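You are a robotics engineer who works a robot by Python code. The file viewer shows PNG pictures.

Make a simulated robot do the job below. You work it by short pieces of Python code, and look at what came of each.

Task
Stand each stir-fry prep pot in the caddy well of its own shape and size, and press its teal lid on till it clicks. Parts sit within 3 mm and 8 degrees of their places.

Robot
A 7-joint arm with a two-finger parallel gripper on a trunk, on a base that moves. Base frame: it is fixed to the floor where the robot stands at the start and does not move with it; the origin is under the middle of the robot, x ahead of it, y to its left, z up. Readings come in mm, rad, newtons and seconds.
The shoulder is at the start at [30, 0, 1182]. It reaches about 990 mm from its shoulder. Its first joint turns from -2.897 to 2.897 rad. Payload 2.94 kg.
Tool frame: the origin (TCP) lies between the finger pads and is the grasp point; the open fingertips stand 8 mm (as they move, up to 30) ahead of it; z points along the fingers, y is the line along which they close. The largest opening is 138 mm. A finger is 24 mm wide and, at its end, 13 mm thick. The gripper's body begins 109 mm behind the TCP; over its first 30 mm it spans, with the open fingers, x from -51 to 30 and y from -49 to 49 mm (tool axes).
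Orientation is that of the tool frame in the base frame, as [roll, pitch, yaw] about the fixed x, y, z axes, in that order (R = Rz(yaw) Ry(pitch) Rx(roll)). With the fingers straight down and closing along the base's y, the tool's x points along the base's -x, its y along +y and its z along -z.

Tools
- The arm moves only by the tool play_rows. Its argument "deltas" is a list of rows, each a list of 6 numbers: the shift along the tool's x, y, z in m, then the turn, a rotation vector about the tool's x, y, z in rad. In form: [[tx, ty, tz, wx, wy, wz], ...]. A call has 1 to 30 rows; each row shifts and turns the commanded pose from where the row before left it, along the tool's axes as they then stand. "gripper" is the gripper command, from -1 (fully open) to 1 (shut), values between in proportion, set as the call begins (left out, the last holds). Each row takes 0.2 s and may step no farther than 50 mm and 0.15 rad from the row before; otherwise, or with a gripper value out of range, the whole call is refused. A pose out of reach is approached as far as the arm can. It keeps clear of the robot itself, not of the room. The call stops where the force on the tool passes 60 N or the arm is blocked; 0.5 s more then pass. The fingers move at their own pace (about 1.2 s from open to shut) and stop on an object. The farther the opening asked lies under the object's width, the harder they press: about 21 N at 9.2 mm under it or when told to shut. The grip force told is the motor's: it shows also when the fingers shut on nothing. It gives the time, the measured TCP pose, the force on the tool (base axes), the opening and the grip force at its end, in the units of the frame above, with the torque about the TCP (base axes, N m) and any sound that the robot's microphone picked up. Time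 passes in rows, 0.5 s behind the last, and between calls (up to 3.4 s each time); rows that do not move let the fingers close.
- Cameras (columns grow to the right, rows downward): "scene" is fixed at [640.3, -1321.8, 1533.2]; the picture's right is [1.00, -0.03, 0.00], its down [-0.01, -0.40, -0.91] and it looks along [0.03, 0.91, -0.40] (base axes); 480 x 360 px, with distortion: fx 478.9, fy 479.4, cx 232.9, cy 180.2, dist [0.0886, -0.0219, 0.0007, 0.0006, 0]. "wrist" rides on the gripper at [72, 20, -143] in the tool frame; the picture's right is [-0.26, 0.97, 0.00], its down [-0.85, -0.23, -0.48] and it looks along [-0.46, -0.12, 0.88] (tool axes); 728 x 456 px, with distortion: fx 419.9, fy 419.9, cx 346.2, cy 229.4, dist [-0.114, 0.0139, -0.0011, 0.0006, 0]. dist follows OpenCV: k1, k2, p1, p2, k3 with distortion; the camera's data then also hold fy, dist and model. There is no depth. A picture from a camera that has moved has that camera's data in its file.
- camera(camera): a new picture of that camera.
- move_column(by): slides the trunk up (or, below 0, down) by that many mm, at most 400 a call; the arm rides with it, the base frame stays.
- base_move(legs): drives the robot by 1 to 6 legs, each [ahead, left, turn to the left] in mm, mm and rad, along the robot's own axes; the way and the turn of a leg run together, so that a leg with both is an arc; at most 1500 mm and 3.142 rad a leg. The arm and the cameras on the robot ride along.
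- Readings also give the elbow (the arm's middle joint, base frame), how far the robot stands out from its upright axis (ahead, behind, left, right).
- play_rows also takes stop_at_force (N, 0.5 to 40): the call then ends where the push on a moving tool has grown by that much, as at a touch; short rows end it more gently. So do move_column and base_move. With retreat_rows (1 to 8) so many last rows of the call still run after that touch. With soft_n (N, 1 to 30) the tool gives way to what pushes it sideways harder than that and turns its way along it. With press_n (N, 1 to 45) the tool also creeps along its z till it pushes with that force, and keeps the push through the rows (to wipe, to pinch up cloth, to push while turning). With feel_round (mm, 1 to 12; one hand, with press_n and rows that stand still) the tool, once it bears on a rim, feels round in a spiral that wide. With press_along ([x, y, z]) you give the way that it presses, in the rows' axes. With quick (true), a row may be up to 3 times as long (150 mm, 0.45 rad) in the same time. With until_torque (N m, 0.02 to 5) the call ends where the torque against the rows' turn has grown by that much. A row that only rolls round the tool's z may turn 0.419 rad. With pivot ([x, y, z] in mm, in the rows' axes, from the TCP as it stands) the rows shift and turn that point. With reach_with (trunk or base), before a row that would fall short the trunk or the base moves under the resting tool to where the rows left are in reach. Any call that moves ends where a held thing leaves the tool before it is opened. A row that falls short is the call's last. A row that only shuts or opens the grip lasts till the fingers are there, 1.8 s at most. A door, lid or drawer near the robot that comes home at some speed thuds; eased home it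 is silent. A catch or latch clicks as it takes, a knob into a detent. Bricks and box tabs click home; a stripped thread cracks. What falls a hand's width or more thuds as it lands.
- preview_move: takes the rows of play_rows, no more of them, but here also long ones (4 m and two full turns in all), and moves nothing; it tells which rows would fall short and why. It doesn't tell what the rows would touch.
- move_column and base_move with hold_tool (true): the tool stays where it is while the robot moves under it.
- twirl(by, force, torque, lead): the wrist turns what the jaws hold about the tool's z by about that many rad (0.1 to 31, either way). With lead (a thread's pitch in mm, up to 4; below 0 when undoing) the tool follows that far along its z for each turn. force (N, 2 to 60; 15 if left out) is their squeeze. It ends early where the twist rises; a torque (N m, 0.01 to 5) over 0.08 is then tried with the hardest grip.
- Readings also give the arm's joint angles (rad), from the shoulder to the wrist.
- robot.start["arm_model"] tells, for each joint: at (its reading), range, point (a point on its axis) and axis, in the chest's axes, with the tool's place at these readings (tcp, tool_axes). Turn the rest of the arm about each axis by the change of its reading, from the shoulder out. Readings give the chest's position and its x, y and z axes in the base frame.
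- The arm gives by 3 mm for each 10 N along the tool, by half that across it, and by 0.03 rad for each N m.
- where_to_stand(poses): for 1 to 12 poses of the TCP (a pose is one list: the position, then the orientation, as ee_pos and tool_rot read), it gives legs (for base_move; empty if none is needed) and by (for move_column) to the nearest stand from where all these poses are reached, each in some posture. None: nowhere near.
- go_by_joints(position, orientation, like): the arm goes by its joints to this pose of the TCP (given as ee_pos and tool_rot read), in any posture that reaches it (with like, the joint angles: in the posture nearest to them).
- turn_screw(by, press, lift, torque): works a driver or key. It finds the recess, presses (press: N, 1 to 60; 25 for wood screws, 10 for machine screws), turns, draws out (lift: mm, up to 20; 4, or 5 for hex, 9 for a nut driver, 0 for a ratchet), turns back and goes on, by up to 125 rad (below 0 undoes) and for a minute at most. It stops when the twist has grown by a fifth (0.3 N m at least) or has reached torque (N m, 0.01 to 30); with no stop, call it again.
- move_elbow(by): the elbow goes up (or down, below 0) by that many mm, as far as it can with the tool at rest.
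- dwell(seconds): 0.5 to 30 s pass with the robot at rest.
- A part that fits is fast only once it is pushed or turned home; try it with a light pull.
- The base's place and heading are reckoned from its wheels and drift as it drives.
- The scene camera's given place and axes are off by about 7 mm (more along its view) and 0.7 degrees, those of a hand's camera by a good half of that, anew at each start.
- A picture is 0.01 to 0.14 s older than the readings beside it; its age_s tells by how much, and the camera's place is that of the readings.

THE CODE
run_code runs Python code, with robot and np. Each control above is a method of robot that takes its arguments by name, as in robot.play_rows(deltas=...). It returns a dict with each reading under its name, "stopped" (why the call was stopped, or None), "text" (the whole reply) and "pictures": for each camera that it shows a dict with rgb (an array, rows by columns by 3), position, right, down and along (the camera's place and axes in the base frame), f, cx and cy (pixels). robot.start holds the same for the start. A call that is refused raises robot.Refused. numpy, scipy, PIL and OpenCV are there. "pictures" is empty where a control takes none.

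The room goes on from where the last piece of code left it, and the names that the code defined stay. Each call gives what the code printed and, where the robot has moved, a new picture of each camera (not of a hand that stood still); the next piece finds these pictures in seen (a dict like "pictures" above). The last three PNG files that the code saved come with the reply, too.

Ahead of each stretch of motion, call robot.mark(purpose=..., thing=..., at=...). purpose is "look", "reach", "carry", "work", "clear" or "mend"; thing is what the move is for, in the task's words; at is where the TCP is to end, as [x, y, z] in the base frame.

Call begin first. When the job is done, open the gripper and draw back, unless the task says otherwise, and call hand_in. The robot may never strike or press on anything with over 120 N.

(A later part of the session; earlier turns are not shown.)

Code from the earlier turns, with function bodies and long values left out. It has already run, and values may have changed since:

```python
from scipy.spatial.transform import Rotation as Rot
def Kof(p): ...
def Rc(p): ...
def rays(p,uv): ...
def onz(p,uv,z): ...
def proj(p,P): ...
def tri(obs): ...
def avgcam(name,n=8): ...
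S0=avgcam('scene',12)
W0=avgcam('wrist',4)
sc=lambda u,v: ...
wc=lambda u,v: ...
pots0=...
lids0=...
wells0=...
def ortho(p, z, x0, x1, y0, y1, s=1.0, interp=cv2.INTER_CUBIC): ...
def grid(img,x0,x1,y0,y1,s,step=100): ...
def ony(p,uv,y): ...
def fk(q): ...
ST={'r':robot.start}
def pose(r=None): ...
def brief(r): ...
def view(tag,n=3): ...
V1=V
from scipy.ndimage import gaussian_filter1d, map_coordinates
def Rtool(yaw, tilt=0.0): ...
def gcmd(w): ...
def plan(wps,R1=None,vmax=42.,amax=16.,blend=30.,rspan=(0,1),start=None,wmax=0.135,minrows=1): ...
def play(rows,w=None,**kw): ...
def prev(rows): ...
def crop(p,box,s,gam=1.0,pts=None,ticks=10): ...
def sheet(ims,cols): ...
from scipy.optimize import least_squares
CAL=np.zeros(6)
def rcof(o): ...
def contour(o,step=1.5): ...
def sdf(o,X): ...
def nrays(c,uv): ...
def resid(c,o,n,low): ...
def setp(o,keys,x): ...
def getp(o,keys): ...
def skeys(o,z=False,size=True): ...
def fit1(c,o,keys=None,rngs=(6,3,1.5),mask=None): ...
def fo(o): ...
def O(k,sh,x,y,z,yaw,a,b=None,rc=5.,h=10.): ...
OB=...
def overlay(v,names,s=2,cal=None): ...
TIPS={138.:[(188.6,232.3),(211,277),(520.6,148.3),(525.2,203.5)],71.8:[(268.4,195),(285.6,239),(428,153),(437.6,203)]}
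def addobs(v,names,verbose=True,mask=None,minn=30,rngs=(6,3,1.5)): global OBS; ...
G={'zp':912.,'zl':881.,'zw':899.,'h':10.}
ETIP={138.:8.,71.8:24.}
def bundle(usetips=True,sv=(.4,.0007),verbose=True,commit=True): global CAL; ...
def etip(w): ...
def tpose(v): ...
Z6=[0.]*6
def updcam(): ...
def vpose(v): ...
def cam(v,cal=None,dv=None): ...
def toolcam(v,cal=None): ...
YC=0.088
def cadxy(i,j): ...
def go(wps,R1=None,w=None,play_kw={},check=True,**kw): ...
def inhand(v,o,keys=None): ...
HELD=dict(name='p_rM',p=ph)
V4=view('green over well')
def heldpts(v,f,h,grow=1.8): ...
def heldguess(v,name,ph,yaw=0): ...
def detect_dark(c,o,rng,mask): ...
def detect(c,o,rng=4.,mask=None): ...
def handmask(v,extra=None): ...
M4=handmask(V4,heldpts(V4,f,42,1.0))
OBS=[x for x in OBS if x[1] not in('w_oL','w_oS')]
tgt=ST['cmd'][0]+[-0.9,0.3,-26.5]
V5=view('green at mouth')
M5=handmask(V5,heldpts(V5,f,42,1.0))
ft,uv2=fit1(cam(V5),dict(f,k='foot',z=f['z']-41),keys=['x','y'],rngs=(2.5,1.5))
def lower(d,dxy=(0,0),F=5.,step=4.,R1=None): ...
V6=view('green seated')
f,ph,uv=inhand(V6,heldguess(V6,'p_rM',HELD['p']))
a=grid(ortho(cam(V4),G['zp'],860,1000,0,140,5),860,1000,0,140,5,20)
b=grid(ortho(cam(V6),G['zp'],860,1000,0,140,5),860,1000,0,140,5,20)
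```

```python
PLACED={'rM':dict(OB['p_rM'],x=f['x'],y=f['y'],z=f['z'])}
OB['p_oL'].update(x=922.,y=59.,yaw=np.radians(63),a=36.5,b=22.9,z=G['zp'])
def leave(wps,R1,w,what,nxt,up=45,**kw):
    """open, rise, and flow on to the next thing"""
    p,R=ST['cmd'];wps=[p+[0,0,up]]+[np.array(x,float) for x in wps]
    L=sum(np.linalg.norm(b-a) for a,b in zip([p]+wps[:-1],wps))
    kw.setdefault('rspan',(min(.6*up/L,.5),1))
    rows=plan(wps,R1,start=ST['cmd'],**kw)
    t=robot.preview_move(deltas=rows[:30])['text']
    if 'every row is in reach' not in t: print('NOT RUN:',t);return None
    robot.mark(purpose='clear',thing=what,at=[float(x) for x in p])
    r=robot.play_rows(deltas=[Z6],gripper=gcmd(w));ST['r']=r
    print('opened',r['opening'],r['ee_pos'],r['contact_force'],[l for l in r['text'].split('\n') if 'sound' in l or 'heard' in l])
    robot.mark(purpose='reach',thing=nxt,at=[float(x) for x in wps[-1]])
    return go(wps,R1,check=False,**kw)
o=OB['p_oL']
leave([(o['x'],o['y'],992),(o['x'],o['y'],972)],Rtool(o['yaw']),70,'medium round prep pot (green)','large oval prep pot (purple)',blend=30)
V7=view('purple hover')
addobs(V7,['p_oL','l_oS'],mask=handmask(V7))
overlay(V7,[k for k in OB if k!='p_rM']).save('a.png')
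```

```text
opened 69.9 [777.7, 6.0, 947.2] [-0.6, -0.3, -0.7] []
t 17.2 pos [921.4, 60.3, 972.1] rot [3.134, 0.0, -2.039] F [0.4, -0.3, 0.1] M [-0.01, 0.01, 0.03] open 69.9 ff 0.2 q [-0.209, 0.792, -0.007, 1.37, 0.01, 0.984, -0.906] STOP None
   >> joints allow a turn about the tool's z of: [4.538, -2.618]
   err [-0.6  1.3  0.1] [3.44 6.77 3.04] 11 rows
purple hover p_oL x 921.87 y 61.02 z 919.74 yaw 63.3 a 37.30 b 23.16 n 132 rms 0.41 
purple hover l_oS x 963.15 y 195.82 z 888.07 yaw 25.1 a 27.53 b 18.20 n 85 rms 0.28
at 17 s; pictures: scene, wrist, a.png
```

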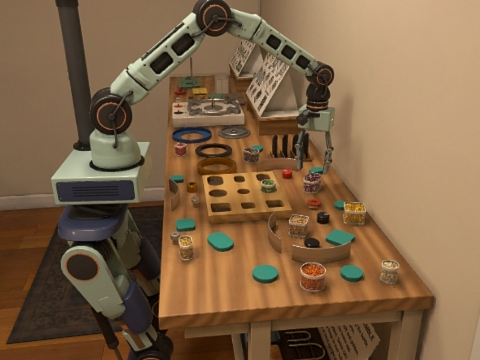

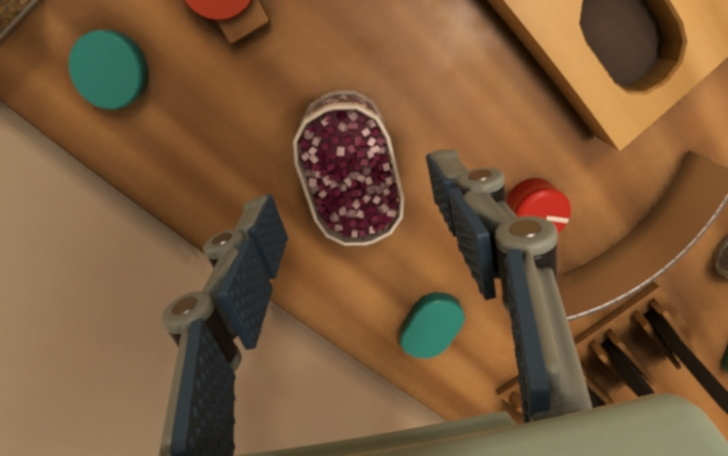

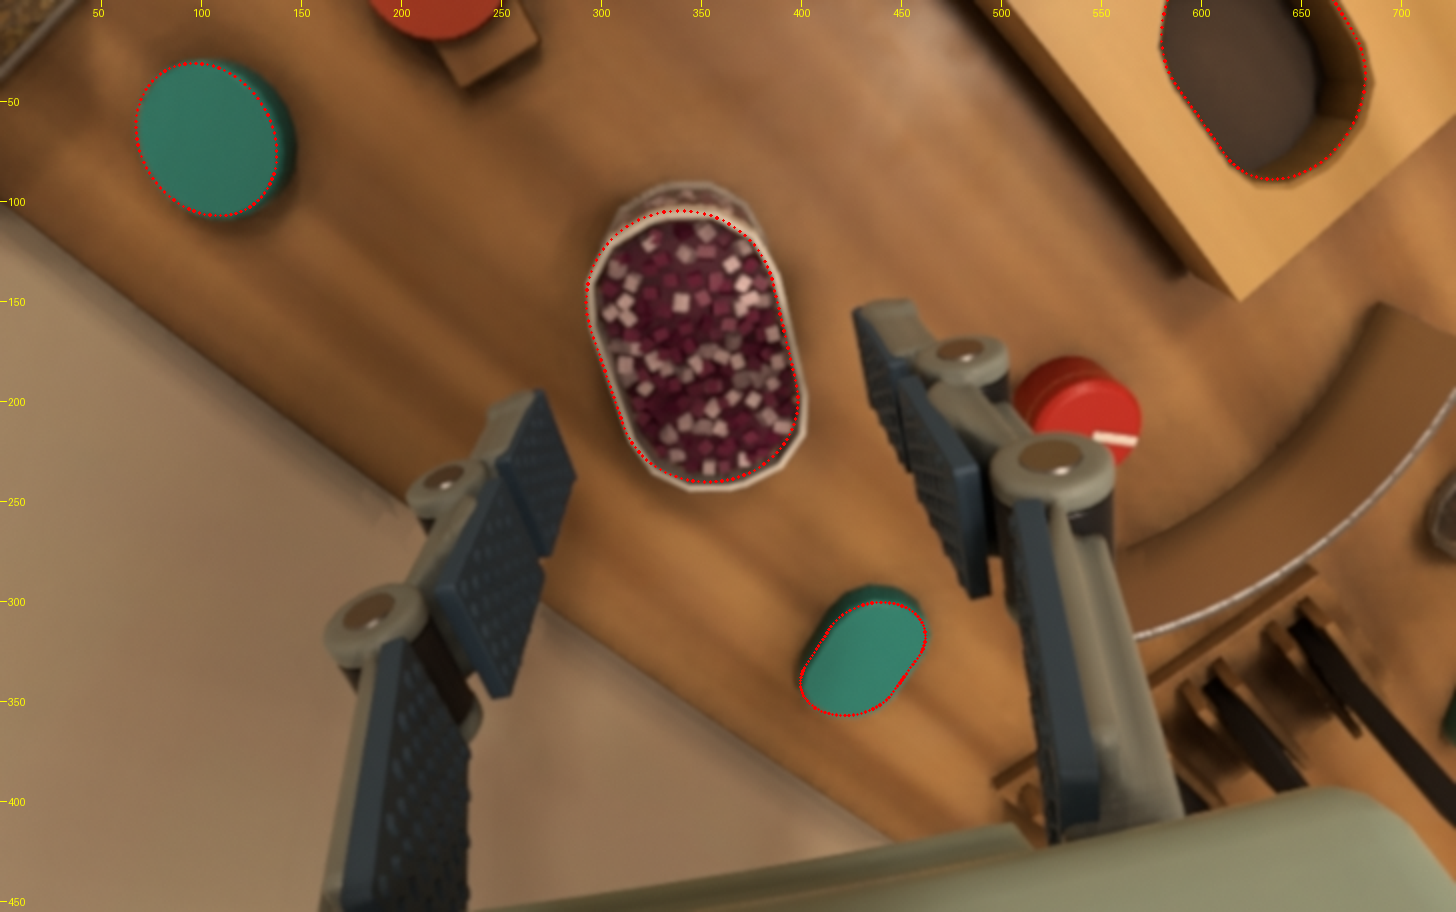

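```python
addobs(V7,['l_rS','w_oM'],mask=handmask(V7))
addobs(V6,['w_sM','w_oM','w_rS','w_sS','p_sM','l_sL','l_oS'],mask=handmask(V6),verbose=False)
bundle(sv=(.5,.001))
def descend_grip(v,name,depth=14.,tilt=0.,yaw=None,what='',wclose=None,shift=(0,0),keys=None):
    c=cam(v);o,uv=fit1(c,OB[name],keys=keys or skeys(OB[name],size=False),mask=handmask(v));print(name,fo(o))
    assert o['rms']<.7 and o['n']>30
    if yaw is None:
        h=-c['tR'][:,0];cur=np.arctan2(h[1],h[0]);per={'r':0,'s':np.pi/2,'o':np.pi}[o['sh']]
        yaw=cur if per==0 else o['yaw']+per*np.round((cur-o['yaw'])/per)
    width=2*o['b']+(1.3 if o['k']=='pot' else 0)
    R=Rtool(yaw,tilt)
    # the pads' lowest corner goes to depth under the top; the pads' middle (6 mm up) lies on the thing's axis
    e=etip(width);low=e*np.cos(tilt)+12*np.sin(abs(tilt))
    z=o['z']-depth+low
    back=(e-5)*np.sin(tilt)-(12*np.cos(tilt)*min(1,abs(tilt)/.6)*np.sign(tilt)*.5)
    tgt=np.array([o['x']-back*np.cos(yaw)+shift[0],o['y']-back*np.sin(yaw)+shift[1],z])
    ST['cmd']=(c['tp'],c['tR'])
    robot.mark(purpose='reach',thing=what,at=tgt.tolist())
    r=go([tgt],R,vmax=20,amax=10,rspan=(0,.6))
    if r is None or r['stopped']: return None
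    play([Z6],w=wclose or width-12)
    ST['yaw']=yaw;ST['tilt']=tilt;OB[name]=o
    return o
o=descend_grip(V7,'p_oL',what='large oval prep pot (purple)')
V8=view('purple held')
f,ph,uv=inhand(V8,o);print(fo(f),ph)
```

```text
purple hover l_rS x 984.93 y -65.92 z 888.07 yaw 0.0 a 20.37 b 20.37 n 79 rms 0.17 
purple hover w_oM x 769.54 y 98.20 z 905.76 yaw 94.5 a 32.62 b 21.78 n 70 rms 0.36 
cost 373.12230045357506 CAL [ 0.16 -1.17 -2.19] [2.34 3.16 2.04] sd [0.27 0.21 0.8 ] [0.67 0.83 0.95]
{'zp': np.float64(920.1), 'zl': np.float64(888.5), 'zw': np.float64(905.44), 'h': np.float64(10.1)} [0.85 0.87 0.86 0.13] tips {138.0: np.float64(8.1), 71.8: np.float64(27.1)}
   stand1 [-0.27  0.4  -0.49] [-0.76  0.19  1.31]
   green hover [ 0.28 -0.66  0.64] [ 0.37 -0.58 -0.08]
   start [ 2.69  0.31 -0.1 ] [-0.36 -0.46 -3.71]
   green held [-0.04  0.2  -0.48] [0.19 0.14 0.65]
   green over well [-0.09 -0.16  0.98] [ 0.21 -0.17  0.04]
   purple hover [-0.25 -0.75  0.29] [-0.14  0.54 -0.39]
   green seated [ 0.26  0.97 -0.84] [-0.07  0.71 -1.28]
p_oL x 1031.99 y -192.68 z 920.10 yaw -1505.3 a 297.76 b 16.51 n 0 rms 9.00
Traceback (most recent call last):
  File "code22", line 25, in <module>
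    o=descend_grip(V7,'p_oL',what='large oval prep pot (purple)')
  File "code22", line 7, in descend_grip
    assert o['rms']<.7 and o['n']>30
           ^^^^^^^^^^^^^^^^^^^^^^^^^
AssertionError
at 17 s; pictures: none, as the robot has not moved
```

```python
def bundle(sv=(.5,.001),verbose=True,commit=True):
    global CAL
    names=sorted({k for _,k,_,_ in OBS});vs=[]
    for v,_,_,_ in OBS:
        if not any(v is u for u in vs): vs.append(v)
    vi={id(v):i for i,v in enumerate(vs)};gk=list(G);ws=list(TIPS)
    keys={k:skeys(OB[k],z=OB[k].get('freez',False)) for k in names}
    x0=np.r_[CAL,[G[k] for k in gk],[ETIP.get(w,25) for w in ws],np.zeros(6*len(vs))];i0=6+len(gk);i1=i0+len(ws);off={};i2=len(x0)
    sc_=np.r_[[1,1,1,.003,.003,.003],np.ones(len(gk)+len(ws)),np.tile([1,1,1,.003,.003,.003],len(vs))]
    for k in names: off[k]=len(x0);x0=np.r_[x0,getp(OB[k],keys[k])];sc_=np.r_[sc_,[.03 if a=='yaw' else 1 for a in keys[k]]]
    def obj(x,k):
        o=setp(OB[k],keys[k],x[off[k]:off[k]+len(keys[k])]);g=dict(zip(gk,x[6:i0]))
        if not o.get('freez'): o['z']=g[o.get('zk') or {'pot':'zp','lid':'zl','well':'zw'}[o['k']]]
        o['h']=g['h'];return o
    def fun(d):
        x=x0+d*sc_
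        cs=[cam(v,x[:6],x[i1+6*i:i1+6*i+6]) for i,v in enumerate(vs)];r=[]
        for v,k,n,low in OBS:
            e=resid(cs[vi[id(v)]],obj(x,k),n,low)/.3;r.append(e/(1+e*e/4)**.25*.35)
        r.append(x[:3]/3);r.append(x[3:6]/.007);r.append(d[6:i0]/20);r.append(d[i2:]/5)
        for i,v in enumerate(vs):
            f=5 if v['stand']==0 else 1
            r.append(x[i1+6*i:i1+6*i+6]/np.array([sv[0]*f,sv[0]*f,sv[0],sv[1],sv[1],sv[1]*f]))
        tc=toolcam(V1,x[:6])
        for j,w in enumerate(ws):
            e=x[i0+j];X=[(11.8,-w/2,e),(-11.8,-w/2,e),(11.8,w/2,e),(-11.8,w/2,e)]
            r.append((proj(tc,X)-TIPS[w]).ravel());r.append([(e-8)/.7 if w>137 else (e-25)/20])
        return np.concatenate(r)
    s=least_squares(fun,np.zeros(len(x0)),max_nfev=15,diff_step=None,ftol=1e-4);x=x0+s.x*sc_
    if verbose:
        print('cost',round(s.cost,1),'CAL',x[:3],x[3:6]*1000,{k:round(float(a),2) for k,a in zip(gk,x[6:i0])})
        if verbose>1:
            for i,v in enumerate(vs): print('  ',v['tag'],x[i1+6*i:i1+6*i+3],x[i1+6*i+3:i1+6*i+6]*1000)
    if commit:
        CAL=x[:6].copy();G.update(zip(gk,x[6:i0]));ETIP.update(zip(ws,x[i0:i1]))
        for k in names: OB[k]=obj(x,k)
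        for i,v in enumerate(vs): v['dv']=x[i1+6*i:i1+6*i+6]
OB['p_oL']=O('pot','o',921.9,61,G['zp'],63.3,37.3,23.16)
bundle(verbose=2)
for k in OB: print(k,fo(OB[k]))
```

```text
cost 336.0 CAL [ 0.18 -1.17 -2.17] [2.32 2.97 2.22] {'zp': 920.1, 'zl': 888.56, 'zw': 905.55, 'h': 10.13}
   stand1 [-0.27  0.32 -0.52] [-0.56  0.32  1.38]
   green hover [ 0.27 -0.64  0.62] [ 0.32 -0.62 -0.16]
   start [ 2.78  0.34 -0.15] [-0.21 -0.38 -3.86]
   green held [-0.04  0.21 -0.49] [0.2  0.16 0.66]
   green over well [-0.11 -0.13  1.  ] [ 0.15 -0.32  0.04]
   purple hover [-0.21 -0.72  0.33] [-0.28  0.24 -0.45]
   green seated [ 0.24  0.95 -0.78] [ 0.04  0.66 -1.25]
p_rM x 587.05 y -454.29 z 920.10 yaw 0.0 a 21.76 b 21.76 n 90 rms 0.07
p_oS x 543.71 y -305.28 z 920.10 yaw 102.8 a 24.68 b 15.21 n 88 rms 0.17
p_rL x 830.07 y -439.07 z 920.10 yaw 0.0 a 26.24 b 26.24 n 112 rms 0.14
p_rS x 1003.05 y -425.49 z 920.10 yaw 0.0 a 17.41 b 17.41 n 40 rms 0.18
p_sM x 835.73 y -210.85 z 920.10 yaw -22.4 a 21.86 b 21.86 n 112 rms 0.21
p_sL x 998.37 y -148.21 z 920.10 yaw -10.3 a 26.53 b 26.53 n 131 rms 0.18
l_oL x 627.83 y -253.14 z 888.56 yaw 119.3 a 40.23 b 26.15 n 146 rms 0.22
l_rL x 729.68 y -397.94 z 888.56 yaw 0.0 a 29.10 b 29.10 n 120 rms 0.29
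l_rM x 926.59 y -404.65 z 888.56 yaw 0.0 a 24.09 b 24.09 n 95 rms 0.15
l_rS x 984.53 y -66.87 z 888.56 yaw 0.0 a 20.27 b 20.27 n 83 rms 0.19
l_sL x 936.94 y -251.56 z 888.56 yaw 48.9 a 29.11 b 29.11 n 137 rms 0.19
l_sM x 533.19 y -160.24 z 888.56 yaw 9.5 a 24.69 b 24.69 n 53 rms 0.22
w_sL x 631.27 y -102.53 z 905.55 yaw 5.0 a 28.01 b 28.01 n 144 rms 0.32
w_rL x 622.80 y -9.07 z 905.55 yaw 0.0 a 27.92 b 27.92 n 116 rms 0.24
w_rS x 700.47 y -1.92 z 905.55 yaw 0.0 a 19.27 b 19.27 n 80 rms 0.15
w_rM x 778.34 y 5.19 z 905.55 yaw 5.0 a 23.68 b 23.68 n 0 rms 0.00
w_sS x 709.04 y -96.06 z 905.55 yaw 5.1 a 18.48 b 18.48 n 0 rms 0.00
w_sM x 787.06 y -88.78 z 905.55 yaw 4.8 a 23.94 b 23.94 n 0 rms 0.00
w_oL x 614.80 y 84.60 z 905.76 yaw 95.0 a 38.50 b 24.70 n 0 rms 0.00
w_oS x 692.40 y 91.60 z 905.76 yaw 95.0 a 26.80 b 16.90 n 0 rms 0.00
w_oM x 769.71 y 98.26 z 905.55 yaw 95.3 a 32.31 b 20.79 n 0 rms 0.00
p_oL x 921.55 y 60.21 z 920.10 yaw 63.2 a 37.31 b 23.17 n 0 rms 0.00
l_oS x 962.92 y 194.75 z 888.56 yaw 25.4 a 27.52 b 18.04 n 0 rms 0.00
at 17 s; pictures: none, as the robot has not moved
```

```python
assert abs(OB['p_oL']['x']-922)<2 and abs(OB['p_oL']['y']-61)<2
o=descend_grip(V7,'p_oL',what='large oval prep pot (purple)')
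V8=view('purple held')
f,ph,uv=inhand(V8,o);print(fo(f),ph)
```

```text
p_oL x 921.69 y 60.84 z 920.10 yaw 63.3 a 37.31 b 23.17 n 132 rms 0.46
t 18.5 pos [922.2, 60.2, 935.0] rot [-3.136, -0.004, -2.039] F [-0.3, 0.6, -0.4] M [0.01, -0.01, 0.01] open 69.9 ff 0.0 q [-0.215, 0.846, -0.009, 1.384, 0.002, 0.909, -0.895] STOP None
   >> joints allow a turn about the tool's z of: [4.538, -2.618]
   err [ 0.51 -0.64 -0.6 ] [-6.09 -3.19 -1.39] 4 rows
t 19.2 pos [922.3, 60.2, 934.9] rot [-3.136, -0.004, -2.039] F [-0.4, 0.9, 0.4] M [0.02, 0.0, 0.0] open 47.6 ff 20.6 q [-0.215, 0.846, -0.009, 1.384, 0.002, 0.908, -0.895] STOP None
   >> mean force: [-0.1, 0.01, -0.21]
   >> joints allow a turn about the tool's z of: [4.538, -2.618]
x 922.42 y 60.53 z 920.01 yaw 63.0 a 37.31 b 23.17 n 122 rms 0.60 [-0.24 -0.11 15.43]
at 19 s; pictures: scene, wrist
```

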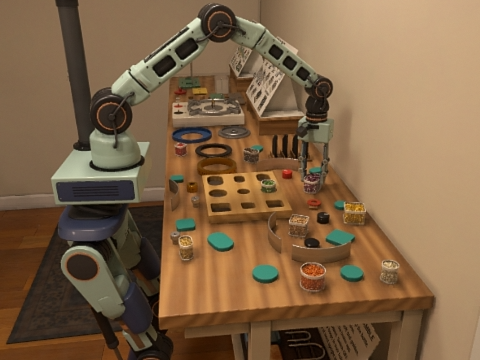

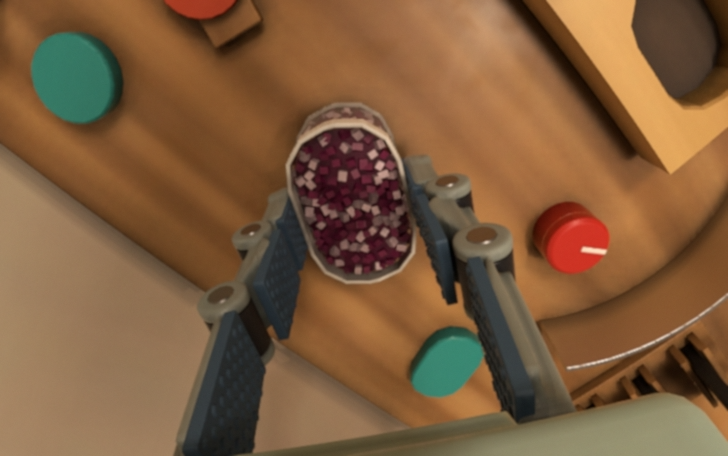

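```python
def detect(c,o,rng=4.,mask=None):
    P,N=contour(o);img=c['rgb'].astype(float);H,W=img.shape[:2];C=c['position']
    dz=np.zeros(len(P));ok=np.ones(len(P),bool)
    toc=C[:2]-P;fac=(N*toc).sum(1)/(C[2]-o['z'])
    if o['k']=='lid': dz=np.where(fac>0,o['h'],0.)
    if o['k']=='foot': ok&=fac>0.08
    dist=np.linalg.norm(C-[o['x'],o['y'],o['z']]);px=dist/c['f']
    ds=px/4;m=3.5*px;t=np.arange(-rng-m,rng+m,ds)
    Q=P[:,None]+N[:,None]*t[None,:,None];Z=np.repeat((o['z']-dz)[:,None],len(t),1)
    X=np.c_[Q.reshape(-1,2),Z.ravel()]
    if (((X-C)@Rc(c))[:,2]<0.5*dist).any(): return np.zeros((0,2)),np.zeros(0)
    uv=proj(c,X).reshape(len(P),len(t),2)
    ok&=(uv[...,0].min(1)>1)&(uv[...,0].max(1)<W-2)&(uv[...,1].min(1)>1)&(uv[...,1].max(1)<H-2)
    pr=np.stack([map_coordinates(img[...,k],[uv[...,1],uv[...,0]],order=1,mode='nearest') for k in range(3)],-1)
    if o['k'] in('pot','foot'):
        sg=max(3.,0.6/ds);sc_=-gaussian_filter1d(pr[...,2],sg,axis=1,order=2)*sg**2
    elif o['k']=='lid': sc_=-gaussian_filter1d(pr[...,1]-pr[...,0],3,axis=1,order=1)*4
    else: sc_=gaussian_filter1d(pr[...,0]+pr[...,1],2,axis=1,order=1)*4
    k=14;out=[];dd=[]
    for i in np.where(ok)[0]:
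        s=sc_[i];j=k+np.argmax(s[k:-k])
        if o['k']=='well':
            pk=[m_ for m_ in range(k,len(t)-k) if s[m_]>=s[m_-1] and s[m_]>=s[m_+1] and s[m_]>max(10,.4*s[j])]
            if pk: j=pk[-1]
        if j<=k or j>=len(t)-k-1: continue
        a,b,e=s[j-1:j+2];jj=j+.5*(a-e)/(a-2*b+e-1e-9);ins=pr[i,j-12];ou=pr[i,j+12];mid=pr[i,j]
        if o['k'] in('pot','foot'): g=b>3 and mid[2]>42 and mid[0]>1.1*mid[2] and mid[2]>.5*mid[0] and mid[0]>mid[1]
        elif o['k']=='lid': g=b>6 and ins[1]-ins[0]>8 and ou[0]-ou[2]>o.get('ow',18)
        else: g=b>10 and ou[0]>105 and ou[0]-ou[2]>55 and ins[0]<ou[0]*.8 and ins[0]>ins[2]+3
        u=[np.interp(jj,np.arange(len(t)),uv[i,:,0]),np.interp(jj,np.arange(len(t)),uv[i,:,1])]
        if g and (mask is None or not mask[int(u[1]),int(u[0])]): out.append(u);dd.append(dz[i]>0)
    return np.array(out).reshape(-1,2),np.array(dd,float)
def resync(v,k=.5):
    c=cam(v);p,R=ST['cmd']
    ST['cmd']=(p+k*(c['tp']-p),Rot.from_rotvec(k*Rot.from_matrix(c['tR']@R.T).as_rotvec()).as_matrix()@R)
def hold(v,name,f,ph):
    c=cam(v);HELD.clear();HELD.update(name=name,p=ph,dyaw=f['yaw']-ST['yaw'],Rrel=Rtool(ST['yaw']).T@c['tR'])
    resync(v)
def carry(dest,ztop,yaw,what,zc=None,via=(),blend=55,tilt=None,**kw):
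    """bring the held thing's top middle to dest at height ztop, the hand heading yaw"""
    R=Rtool(yaw,ST['tilt'] if tilt is None else tilt);tgt=np.array([dest[0],dest[1],ztop])-R@HELD['p'];p=ST['cmd'][0]
    zc=max(zc or 0,tgt[2]+18)
    wps=[(p[0],p[1],zc),*via,(tgt[0],tgt[1],zc),tgt]
    L=sum(np.linalg.norm(np.array(b)-a) for a,b in zip([p]+wps[:-1],wps))
    robot.mark(purpose='carry',thing=what,at=[float(x) for x in tgt-[0,0,30 if HELD['name'][0]=='p' else 15]])
    r=go(wps,R,blend=blend,rspan=(min(35/L,.3),1-min(12/L,.2)),**kw)
    if r is not None: ST['yaw']=yaw
    return r
hold(V8,'p_oL',f,ph)
w=OB['w_oL']
carry((w['x'],w['y']),G['zw']+42+15,YC+np.pi/2,'large oval prep pot (purple) to its caddy well',zc=1018)
V9=view('purple over well')
overlay(V9,[k for k in OB if k[0]=='w']).save('a.png')
```

```text
t 22.1 pos [615.4, 83.8, 977.5] rot [-3.141, -0.002, -1.487] F [-0.2, 0.7, -0.4] M [-0.01, 0.01, 0.0] open 47.6 ff 21.0 q [-0.339, 0.175, 0.161, 2.424, -0.058, 0.546, -1.11] STOP None
   >> joints allow a turn about the tool's z of: [5.236, -2.967]
   err [ 0.69 -0.55 -0.48] [-1.94 -0.76 -4.2 ] 12 rows
at 22 s; pictures: scene, wrist, a.png
```

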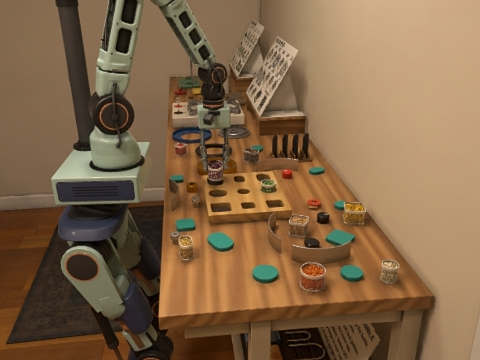

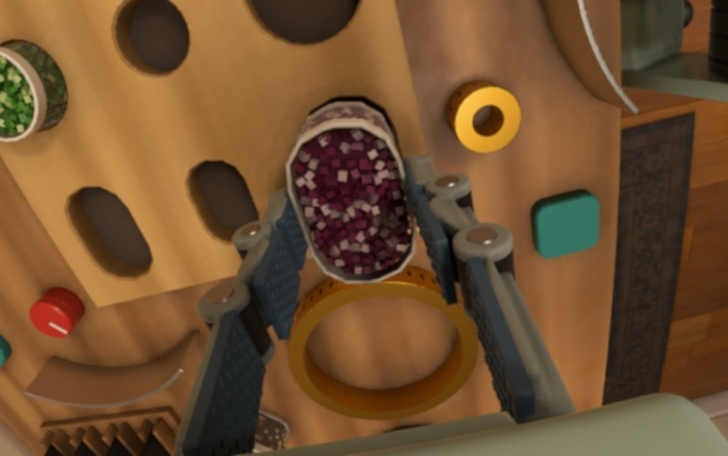

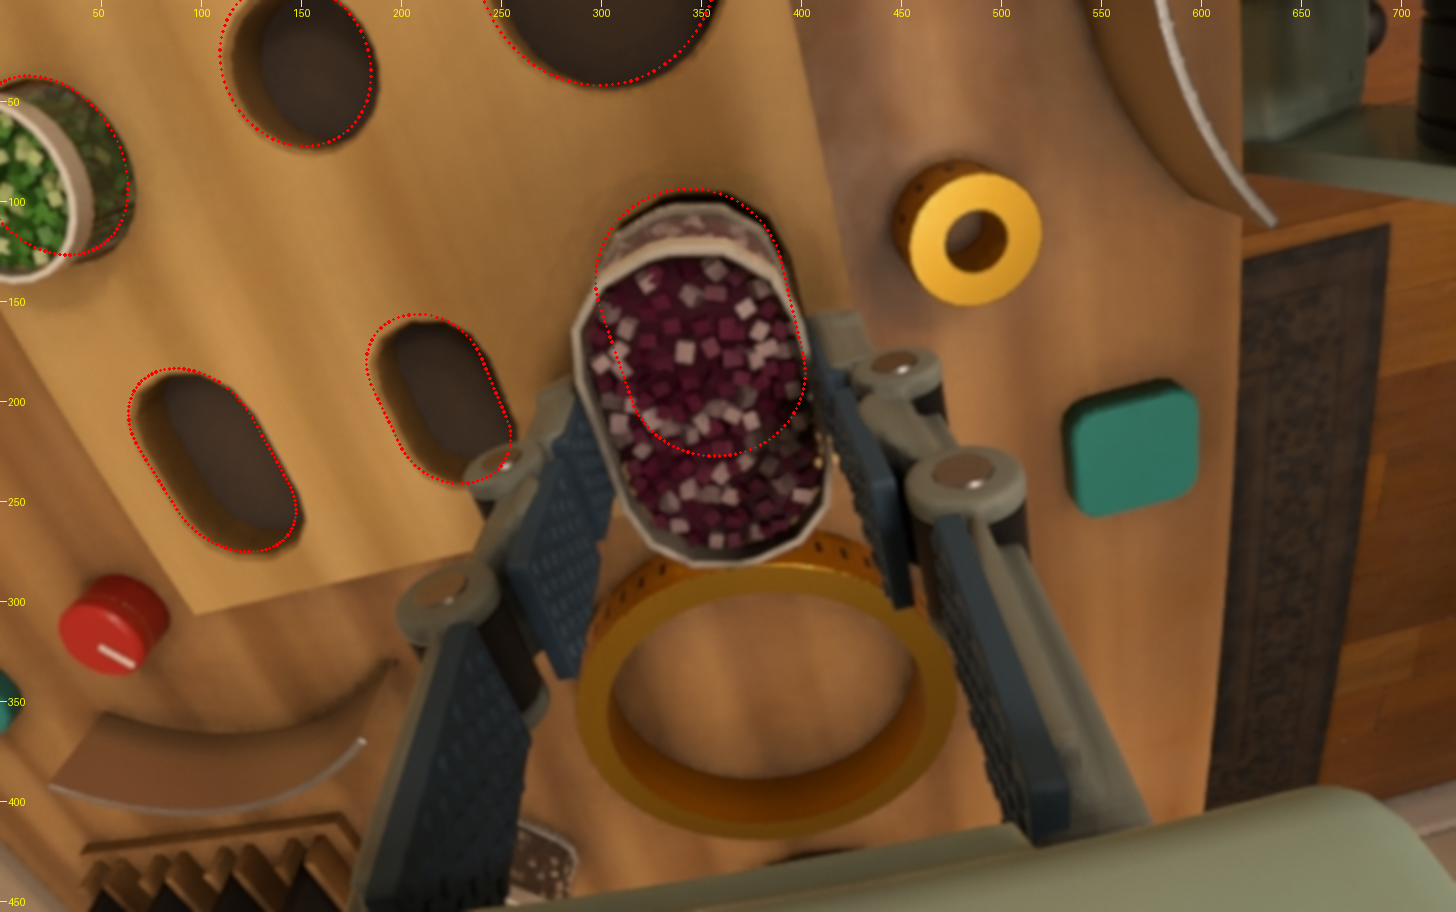

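```python
def heldfit(v):
    o=heldguess(v,HELD['name'],HELD['p'],ST['yaw']+HELD['dyaw'])
    f,ph,uv=inhand(v,o);return f,ph,uv
f,ph,uv=heldfit(V9);print('pot',fo(f),ph)
M9=handmask(V9,heldpts(V9,f,42,1.0));V9['mask']=M9;V4['mask']=M4;V5['mask']=M5
f6,_,_=inhand(V6,heldguess(V6,'p_rM',np.array([-.3,-.3,17.1])));V6['mask']=handmask(V6,heldpts(V6,f6,25,1.5))
OB['l_sS']=O('lid','s',*onz(cam(V9),(567,226),G['zl'])[0],8,20.3)
OB['l_sS']=fit1(cam(V9),OB['l_sS'])[0];print(fo(OB['l_sS']))
OBS=[x for x in OBS if x[1][0]!='w']
for k in OB:
    if k[0]=='w': OB[k]['z']=G['zw']
addobs(V9,['w_rS','w_rL','w_oM','w_oS','l_sS'],mask=M9,minn=20,rngs=(4,2.5,1.5))
addobs(V1,['w_sL','w_rL','w_rS','w_oS','w_oM','w_oL'],mask=handmask(V1),rngs=(3,1.5))
for v in (V4,V5,V6): addobs(v,['w_sS','w_sM','w_rS','w_oM']+(['w_rM'] if v is not V6 else []),mask=v['mask'],minn=20,rngs=(3,2))
addobs(V7,['w_oM'],mask=handmask(V7),rngs=(3,2));addobs(V8,['w_oM','l_rS','l_oS'],mask=handmask(V8),rngs=(3,2))
addobs(W0,['w_sL','w_rL','w_rS','w_sS'],mask=handmask(W0),rngs=(6,3,2),verbose=False)
bundle(verbose=2)
for k in OB:
    if k[0]=='w': print(k,fo(OB[k]))
```

```text
pot x 614.10 y 84.93 z 961.75 yaw 95.0 a 37.31 b 23.17 n 121 rms 0.61 [-0.33 -0.04 15.5 ]
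x 483.21 y 157.64 z 888.56 yaw 5.6 a 18.99 b 18.99 n 63 rms 0.21
purple over well w_rS x 699.71 y -0.14 z 905.55 yaw 0.0 a 19.90 b 19.90 n 60 rms 0.31 
purple over well w_rL x 621.30 y -7.52 z 905.55 yaw 0.0 a 27.81 b 27.81 n 44 rms 0.21 
purple over well w_oM x 769.23 y 101.02 z 905.55 yaw 95.1 a 33.59 b 21.89 n 114 rms 0.34 
purple over well w_oS x 691.15 y 94.18 z 905.55 yaw 95.4 a 27.36 b 17.80 n 71 rms 0.28 
purple over well l_sS x 483.21 y 157.64 z 888.56 yaw 5.6 a 18.99 b 18.99 n 63 rms 0.21 
stand1 w_sL x 632.11 y -102.51 z 905.55 yaw 4.9 a 28.17 b 28.17 n 140 rms 0.36 
stand1 w_rL x 623.67 y -8.61 z 905.55 yaw 0.0 a 28.17 b 28.17 n 116 rms 0.32 
stand1 w_rS x 701.60 y -1.46 z 905.55 yaw 0.0 a 19.32 b 19.32 n 80 rms 0.18 
stand1 w_oS x 693.05 y 93.38 z 905.55 yaw 95.3 a 27.91 b 17.14 n 61 rms 0.20 
stand1 w_oM x 771.07 y 98.69 z 905.55 yaw 95.1 a 32.53 b 21.21 n 78 rms 0.15 
stand1 w_oL x 615.41 y 82.03 z 905.55 yaw 96.4 a 36.33 b 24.90 n 73 rms 0.33 
green over well w_sS x 709.35 y -94.88 z 905.55 yaw 5.3 a 19.69 b 19.69 n 96 rms 0.50 
green over well w_sM x 787.09 y -87.90 z 905.55 yaw 5.0 a 24.11 b 24.11 n 113 rms 0.39 
green over well w_rS x 701.08 y -1.95 z 905.55 yaw 0.0 a 19.24 b 19.24 n 47 rms 0.58 
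green over well w_oM x 770.30 y 99.14 z 905.55 yaw 94.9 a 33.23 b 21.55 n 118 rms 0.51 
green over well w_rM x 778.59 y 5.36 z 905.55 yaw 5.0 a 23.99 b 23.99 n 48 rms 0.41 
green at mouth w_sS x 710.07 y -96.07 z 905.55 yaw 5.2 a 19.83 b 19.83 n 96 rms 0.49 
green at mouth w_sM x 788.01 y -89.03 z 905.55 yaw 5.0 a 24.29 b 24.29 n 99 rms 0.28 
green at mouth w_rS x 702.01 y -2.63 z 905.55 yaw 0.0 a 19.60 b 19.60 n 47 rms 0.33 
green at mouth w_oM x 770.90 y 98.31 z 905.55 yaw 95.3 a 33.45 b 21.68 n 116 rms 0.44 
green at mouth w_rM x 779.59 y 4.67 z 905.55 yaw 5.0 a 24.44 b 24.44 n 38 rms 0.16 
green seated w_sS x 709.44 y -97.03 z 905.55 yaw 5.3 a 20.08 b 20.08 n 100 rms 0.42 
green seated w_sM x 787.80 y -89.89 z 905.55 yaw 5.1 a 24.52 b 24.52 n 99 rms 0.24 
green seated w_rS x 701.01 y -2.72 z 905.55 yaw 0.0 a 20.02 b 20.02 n 47 rms 0.23 
green seated w_oM x 770.59 y 98.85 z 905.55 yaw 95.3 a 33.70 b 21.87 n 105 rms 0.46 
purple hover w_oM x 769.21 y 99.53 z 905.55 yaw 95.5 a 33.70 b 21.65 n 78 rms 0.33 
purple held w_oM x 770.43 y 100.22 z 905.55 yaw 95.2 a 33.08 b 20.10 n 49 rms 0.31 
purple held l_rS x 984.54 y -65.97 z 888.56 yaw 0.0 a 20.40 b 20.40 n 77 rms 0.18 
purple held l_oS x 962.07 y 195.70 z 888.56 yaw 23.6 a 27.92 b 18.72 n 42 rms 0.27 
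cost 503.6 CAL [ 0.76 -1.4  -2.64] [1.11 2.5  2.25] {'zp': 920.38, 'zl': 888.77, 'zw': 907.11, 'h': 10.2}
   stand1 [-0.16  0.08 -0.49] [-0.02  1.08  0.3 ]
   green hover [ 0.11 -0.52  0.27] [ 0.23 -0.7  -1.02]
   start [ 2.73  0.83 -0.03] [ 0.32 -0.49 -6.17]
   green held [-0.1   0.28 -0.76] [0.09 0.57 0.34]
   green over well [-0.45 -0.15  1.1 ] [-0.29 -1.07  0.95]
   purple hover [ 0.03 -0.07  0.25] [-0.35 -0.35 -0.21]
   green seated [-0.08  0.85 -0.79] [-0.39 -0.09 -0.08]
   purple over well [ 1.27 -1.02 -0.11] [-0.54  0.29 -0.04]
   green at mouth [-0.85  0.67  0.5 ] [0.26 0.26 0.03]
   purple held [ 0.19 -0.16  0.04] [-0.   -0.08 -0.02]
w_sL x 630.65 y -102.65 z 907.11 yaw 4.8 a 27.95 b 27.95 n 144 rms 0.32
w_rL x 622.38 y -9.28 z 907.11 yaw 0.0 a 27.94 b 27.94 n 116 rms 0.24
w_rS x 700.44 y -1.81 z 907.11 yaw 0.0 a 19.66 b 19.66 n 80 rms 0.15
w_rM x 777.97 y 5.31 z 907.11 yaw 5.0 a 24.25 b 24.25 n 0 rms 0.00
w_sS x 708.72 y -95.01 z 907.11 yaw 5.2 a 19.75 b 19.75 n 0 rms 0.00
w_sM x 786.37 y -88.01 z 907.11 yaw 5.0 a 24.20 b 24.20 n 0 rms 0.00
w_oL x 613.96 y 84.07 z 907.11 yaw 96.2 a 38.94 b 24.82 n 0 rms 0.00
w_oS x 691.87 y 92.13 z 907.11 yaw 95.2 a 27.21 b 17.55 n 0 rms 0.00
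w_oM x 769.40 y 98.88 z 907.11 yaw 95.3 a 33.40 b 21.61 n 0 rms 0.00
at 22 s; pictures: none, as the robot has not moved
```

```python
IJ={'sL':(-1,-1),'sS':(0,-1),'sM':(1,-1),'rL':(-1,0),'rS':(0,0),'rM':(1,0),'oL':(-1,1),'oS':(0,1),'oM':(1,1)}
def gridfit():
    ks=[k for k in IJ if k not in('oL',)]
    def xy(x,k):
        ex=np.array([np.cos(x[2]),np.sin(x[2])]);ey=np.array([-ex[1],ex[0]]);return x[:2]+x[3]*IJ[k][0]*ex+x[4]*IJ[k][1]*ey
    s=least_squares(lambda x:np.concatenate([xy(x,k)-[OB['w_'+k]['x'],OB['w_'+k]['y']] for k in ks]),[700,-1,.09,78,94])
    print('grid',s.x,np.degrees(s.x[2]),s.fun.round(2));return s.x,xy
gx,gxy=gridfit();YC=gx[2]
WELL={}
for k in IJ:
    p=gxy(gx,k);WELL[k]=dict(OB['w_'+k],x=p[0],y=p[1],yaw=YC+(np.pi/2 if k[0]=='o' else 0),z=G['zw'])
for k,a in (('L',28.5),('M',24.2),('S',19.7)):
    for s_ in 'rs': WELL[s_+k]['a']=WELL[s_+k]['b']=a
WELL['oL'].update(a=39.6,b=25.5)
def register(v,objs,mask,verbose=True,freez=True,rngs=(4,2.5,1.8)):
    """shift of the view (x,y,z,yaw) that lays the known things on the picture"""
    d=np.zeros(4);mk=lambda d:np.r_[d[:3],0,0,d[3]]
    for rg in rngs:
        c=cam(v,dv=mk(d));ob=[]
        for k,o in objs.items():
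            uv,low=detect(c,o,rg,mask)
            if len(uv)>=10: ob.append((k,o,nrays(c,uv),low))
        def fun(d):
            c=cam(v,dv=mk(d));r=[resid(c,o,n,low)/.35 for k,o,n,low in ob];r=np.concatenate(r)
            return np.r_[r/(1+r*r/4)**.25*.35,d[:2]/5,d[2]/.6,d[3]/ST.get('yawsd',.002)]
        d=least_squares(fun,d,x_scale=[1,1,1,.003]).x
    c=cam(v,dv=mk(d))
    if verbose: print('reg',d[:3],round(d[3]*1000,1),{k:(len(n),round(float(np.mean(resid(c,o,n,low))),2),round(float(np.std(resid(c,o,n,low))),2)) for k,o,n,low in ob})
    return c,d
def landmarks():
    L={'w_'+k:WELL[k] for k in WELL if k not in PLACED}
    return L
def aim_pot(v,slot):
    f,ph,uv=heldfit(v);v['mask']=M=handmask(v,heldpts(v,f,42,1.0))
    c,d=register(v,landmarks(),M)
    f,uv=fit1(c,dict(f,x=f['x']+d[0],y=f['y']+d[1],z=f['z']+d[2]),keys=skeys(f,z=True,size=False),rngs=(2.5,1.5))
    ft,uv2=fit1(c,dict(f,k='foot',z=f['z']-41),keys=['x','y'],rngs=(2.5,1.5))
    W=WELL[slot];per={'r':1e9,'s':np.pi/2,'o':np.pi}[slot[0]]
    dyaw=0 if slot[0]=='r' else (W['yaw']-f['yaw']+per/2)%per-per/2
    h=-c['tR'][:,0];h=h[:2]/np.linalg.norm(h[:2]);l=np.array([-h[1],h[0]]);dd=np.array([ft['x']-f['x'],ft['y']-f['y']])
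    print('pot',fo(f),'in hand',ph,'foot-top along,left',round(dd@h,2),round(dd@l,2),ft['n'],'dyaw deg',round(np.degrees(dyaw),2))
    corr=np.array([W['x']-f['x'],W['y']-f['y']]);print('corr for top',corr,'gap',f['z']-42-G['zw'])
    P,_=contour(W);pts=[(proj(c,np.c_[P,np.full(len(P),W['z'])]),'cyan'),(uv,'red'),(uv2,'blue')]
    crop(v,(265,70,445,300),5,.8,pts=pts).save('b.png')
    return corr,dyaw,f['z']-42-G['zw'],dd,h
corr,dyaw,gap,dd,h=aim_pot(V9,'oL')
c=cam(V7);t=fit1(c,OB['p_oL'],keys=['x','y','yaw'])[0];ft=fit1(c,dict(t,k='foot',z=t['z']-41),keys=['x','y'],rngs=(2.5,1.5))[0];print('standing',(np.array([ft['x']-t['x'],ft['y']-t['y']])@[np.cos(1.1),np.sin(1.1)]),ft['n'])
```

```text
grid [700.18  -1.75   0.09  78.15  93.94] 5.220561257006123 [ 0.25  0.23  0.   -0.29  0.18 -0.18 -0.03  0.42 -0.26  0.06  0.04  0.05 -0.24 -0.33  0.06  0.04]
reg [ 1.06 -0.94  0.01] -1.5 {'w_rL': (46, -1.41, 1.15), 'w_rS': (59, 0.1, 0.56), 'w_oL': (36, -0.27, 0.6), 'w_oS': (73, -0.01, 0.63), 'w_oM': (117, 0.05, 0.63)}
pot x 615.24 y 83.55 z 962.14 yaw 94.9 a 37.34 b 23.18 n 121 rms 0.61 in hand [ 0.11 -0.09 15.12] foot-top along,left -0.02 0.67 27 dyaw deg 0.34
corr for top [-1.43  1.14] gap 13.033087284176645
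standing 0.5333546513946299 26
at 22 s; pictures: b.png
```

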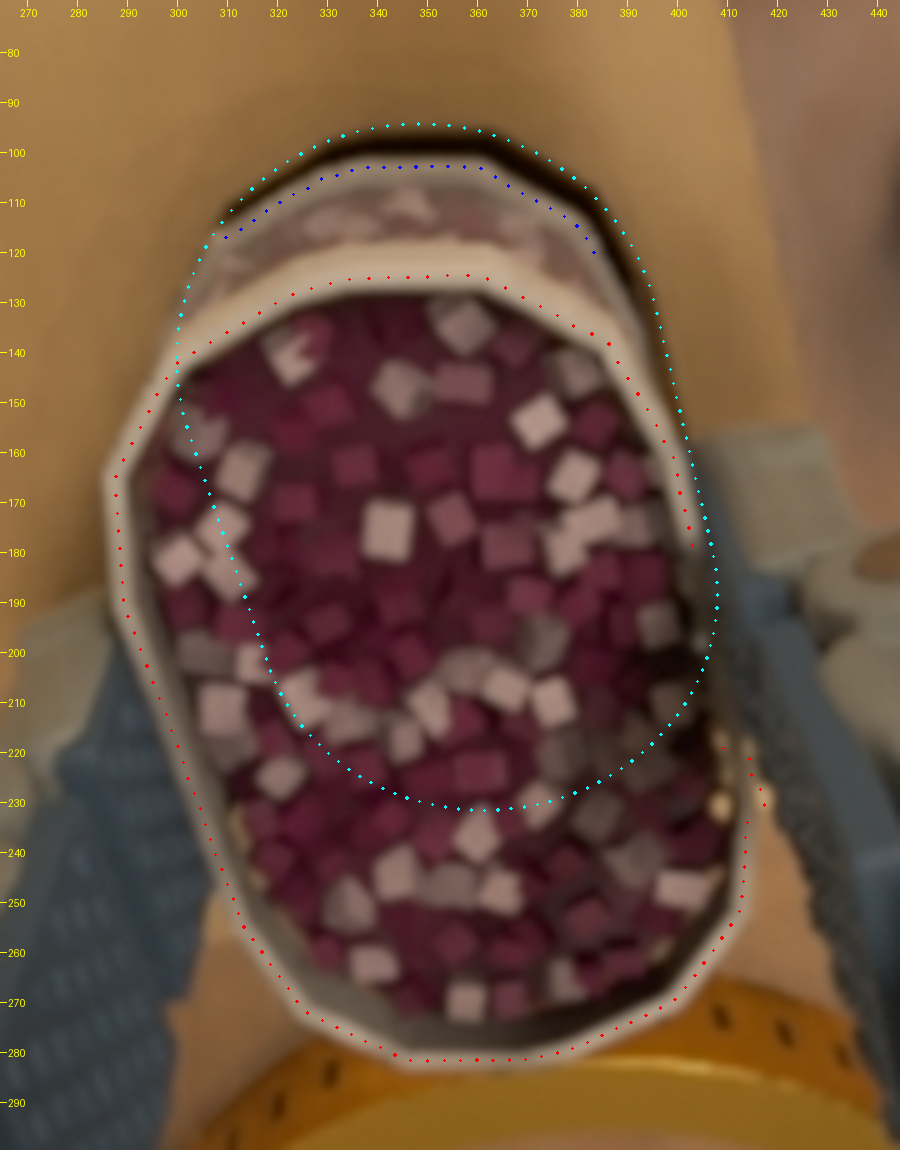

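```python
def lower(d,dxy=(0,0),F=5.,step=4.5,dyaw=0.):
    p,R=ST['cmd'];n=int(np.ceil(d/step));rows=[];R1=Rot.from_euler('z',dyaw).as_matrix()@R
    for i in range(n):
        t=np.array([dxy[0] if i==0 else 0,dxy[1] if i==0 else 0,-d/n])
        rv=Rot.from_matrix(R.T@R1).as_rotvec() if i==0 else np.zeros(3)
        rows.append([float(x) for x in (*(R.T@t/1000),*rv)]);R=R1
    z0=pose()[0][2]
    r=play(rows,stop_at_force=F);ST['yaw']+=dyaw
    ST['cmd']=(np.array([p[0]+dxy[0],p[1]+dxy[1],pose()[0][2]]),R) if r['stopped'] else (p+[dxy[0],dxy[1],-d],R)
    print('   went down',round(z0-pose()[0][2],1))
    return r
def seated(slot,tag):
    v=view(tag);f,ph,uv=heldfit(v);v['mask']=M=handmask(v,heldpts(v,f,25,1.5))
    L=landmarks();L.pop('w_'+slot,None)
    c,d=register(v,L,M)
    f,uv=fit1(c,dict(f,x=f['x']+d[0],y=f['y']+d[1],z=f['z']+d[2]),keys=skeys(f,z=True,size=False),rngs=(2.5,1.5))
    print('seated',fo(f),'in hand',ph,'off well',round(f['x']-WELL[slot]['x'],2),round(f['y']-WELL[slot]['y'],2))
    return v,f
r=lower(gap+18.6+5,(-1.2,1.4),dyaw=dyaw)
V10,f=seated('oL','purple seated')
```

```text
t 24.5 pos [613.7, 86.1, 944.9] rot [-3.139, 0.0, -1.477] F [-0.1, -0.7, 1.1] M [-0.01, -0.02, 0.02] open 47.6 ff 20.9 q [-0.36, 0.269, 0.15, 2.44, -0.101, 0.436, -1.07] STOP stopped in row 9: the force on the tool changed by as much as was asked; the commanded pose now lies on the row's line, as far along as the tool got
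   >> joints allow a turn about the tool's z of: [5.236, -2.967]
   >> stopped in row 9: the force on the tool changed by as much as was asked; the commanded pose now lies on the row's line, as far along as the tool got
   went down 32.6
reg [ 2.21 -0.81  1.17] -2.2 {'w_rL': (37, -1.25, 1.31), 'w_rS': (48, 0.49, 0.61), 'w_oS': (65, 0.17, 0.79), 'w_oM': (96, 0.09, 0.67)}
seated x 615.07 y 85.87 z 930.64 yaw 95.3 a 37.34 b 23.18 n 121 rms 0.56 in hand [ 0.18 -0.07 14.96] off well 1.27 1.18
at 25 s; pictures: scene, wrist
```

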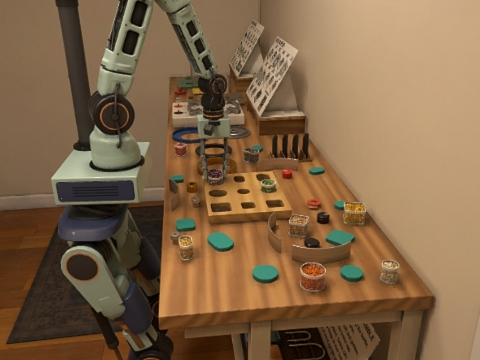

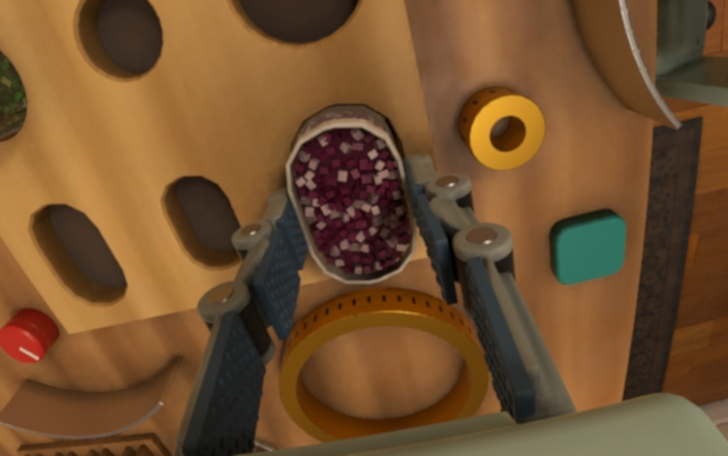

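```python
PLACED['oL']=f
known=[(OB['p_rM'],pots0['green']),(OB['p_rL'],pots0['orange']),(OB['p_rS'],pots0['white']),(OB['p_oS'],pots0['yel_oval']),(OB['p_sM'],pots0['tan_sq']),(OB['p_sL'],pots0['corn_sq']),(OB['p_oL'],pots0['purple']),(OB['l_oS'],lids0['oM'])]+[(OB['l_'+k],lids0[k]) for k in ('rL','rM','oL','sM','sL','sS')]+[(WELL[k],wells0[k]) for k in WELL]
X=np.array([[o['x'],o['y'],o['z']] for o,_ in known]);U=np.array([sc(*u) for _,u in known])
def scam(x,base=S0):
    q=dict(base);R=Rot.from_rotvec(x[3:]).as_matrix()@Rc(S0);q['position']=S0['position']+x[:3];q['right'],q['down'],q['along']=R.T;return q
s=least_squares(lambda x:np.r_[(proj(scam(x),X)-U).ravel()/.4,x[:3]/8,x[3:]/.012],np.zeros(6),x_scale=[1,1,1,.001,.001,.001]);SX=s.x;print(SX,np.std(s.fun[:-6])*.4)
SC=scam(SX)
for k in ('brown','red'): print(k,onz(SC,sc(*pots0[k]),G['zp']))
print('lid',onz(SC,sc(*lids0['oS']),G['zl']))
a=grid(ortho(SC,G['zp'],420,820,240,500,3),420,820,240,500,3,20)
b=grid(ortho(cam(V9),G['zp'],420,820,240,500,3),420,820,240,500,3,20)
sheet([a,b],2).save('a.png')
sheet([crop(S0,(165,135,197,163),24,ticks=5),crop(S0,(236,138,272,168),24,ticks=5)],2).save('b.png')
```

```text
[-7.35  4.05 -5.45 -0.    0.01  0.  ] 0.2272886854180504
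brown [[744.36 311.87 920.38]]
red [[484.78 384.83 920.38]]
lid [[775.15 432.86 888.77]]
at 25 s; pictures: a.png, b.png
```

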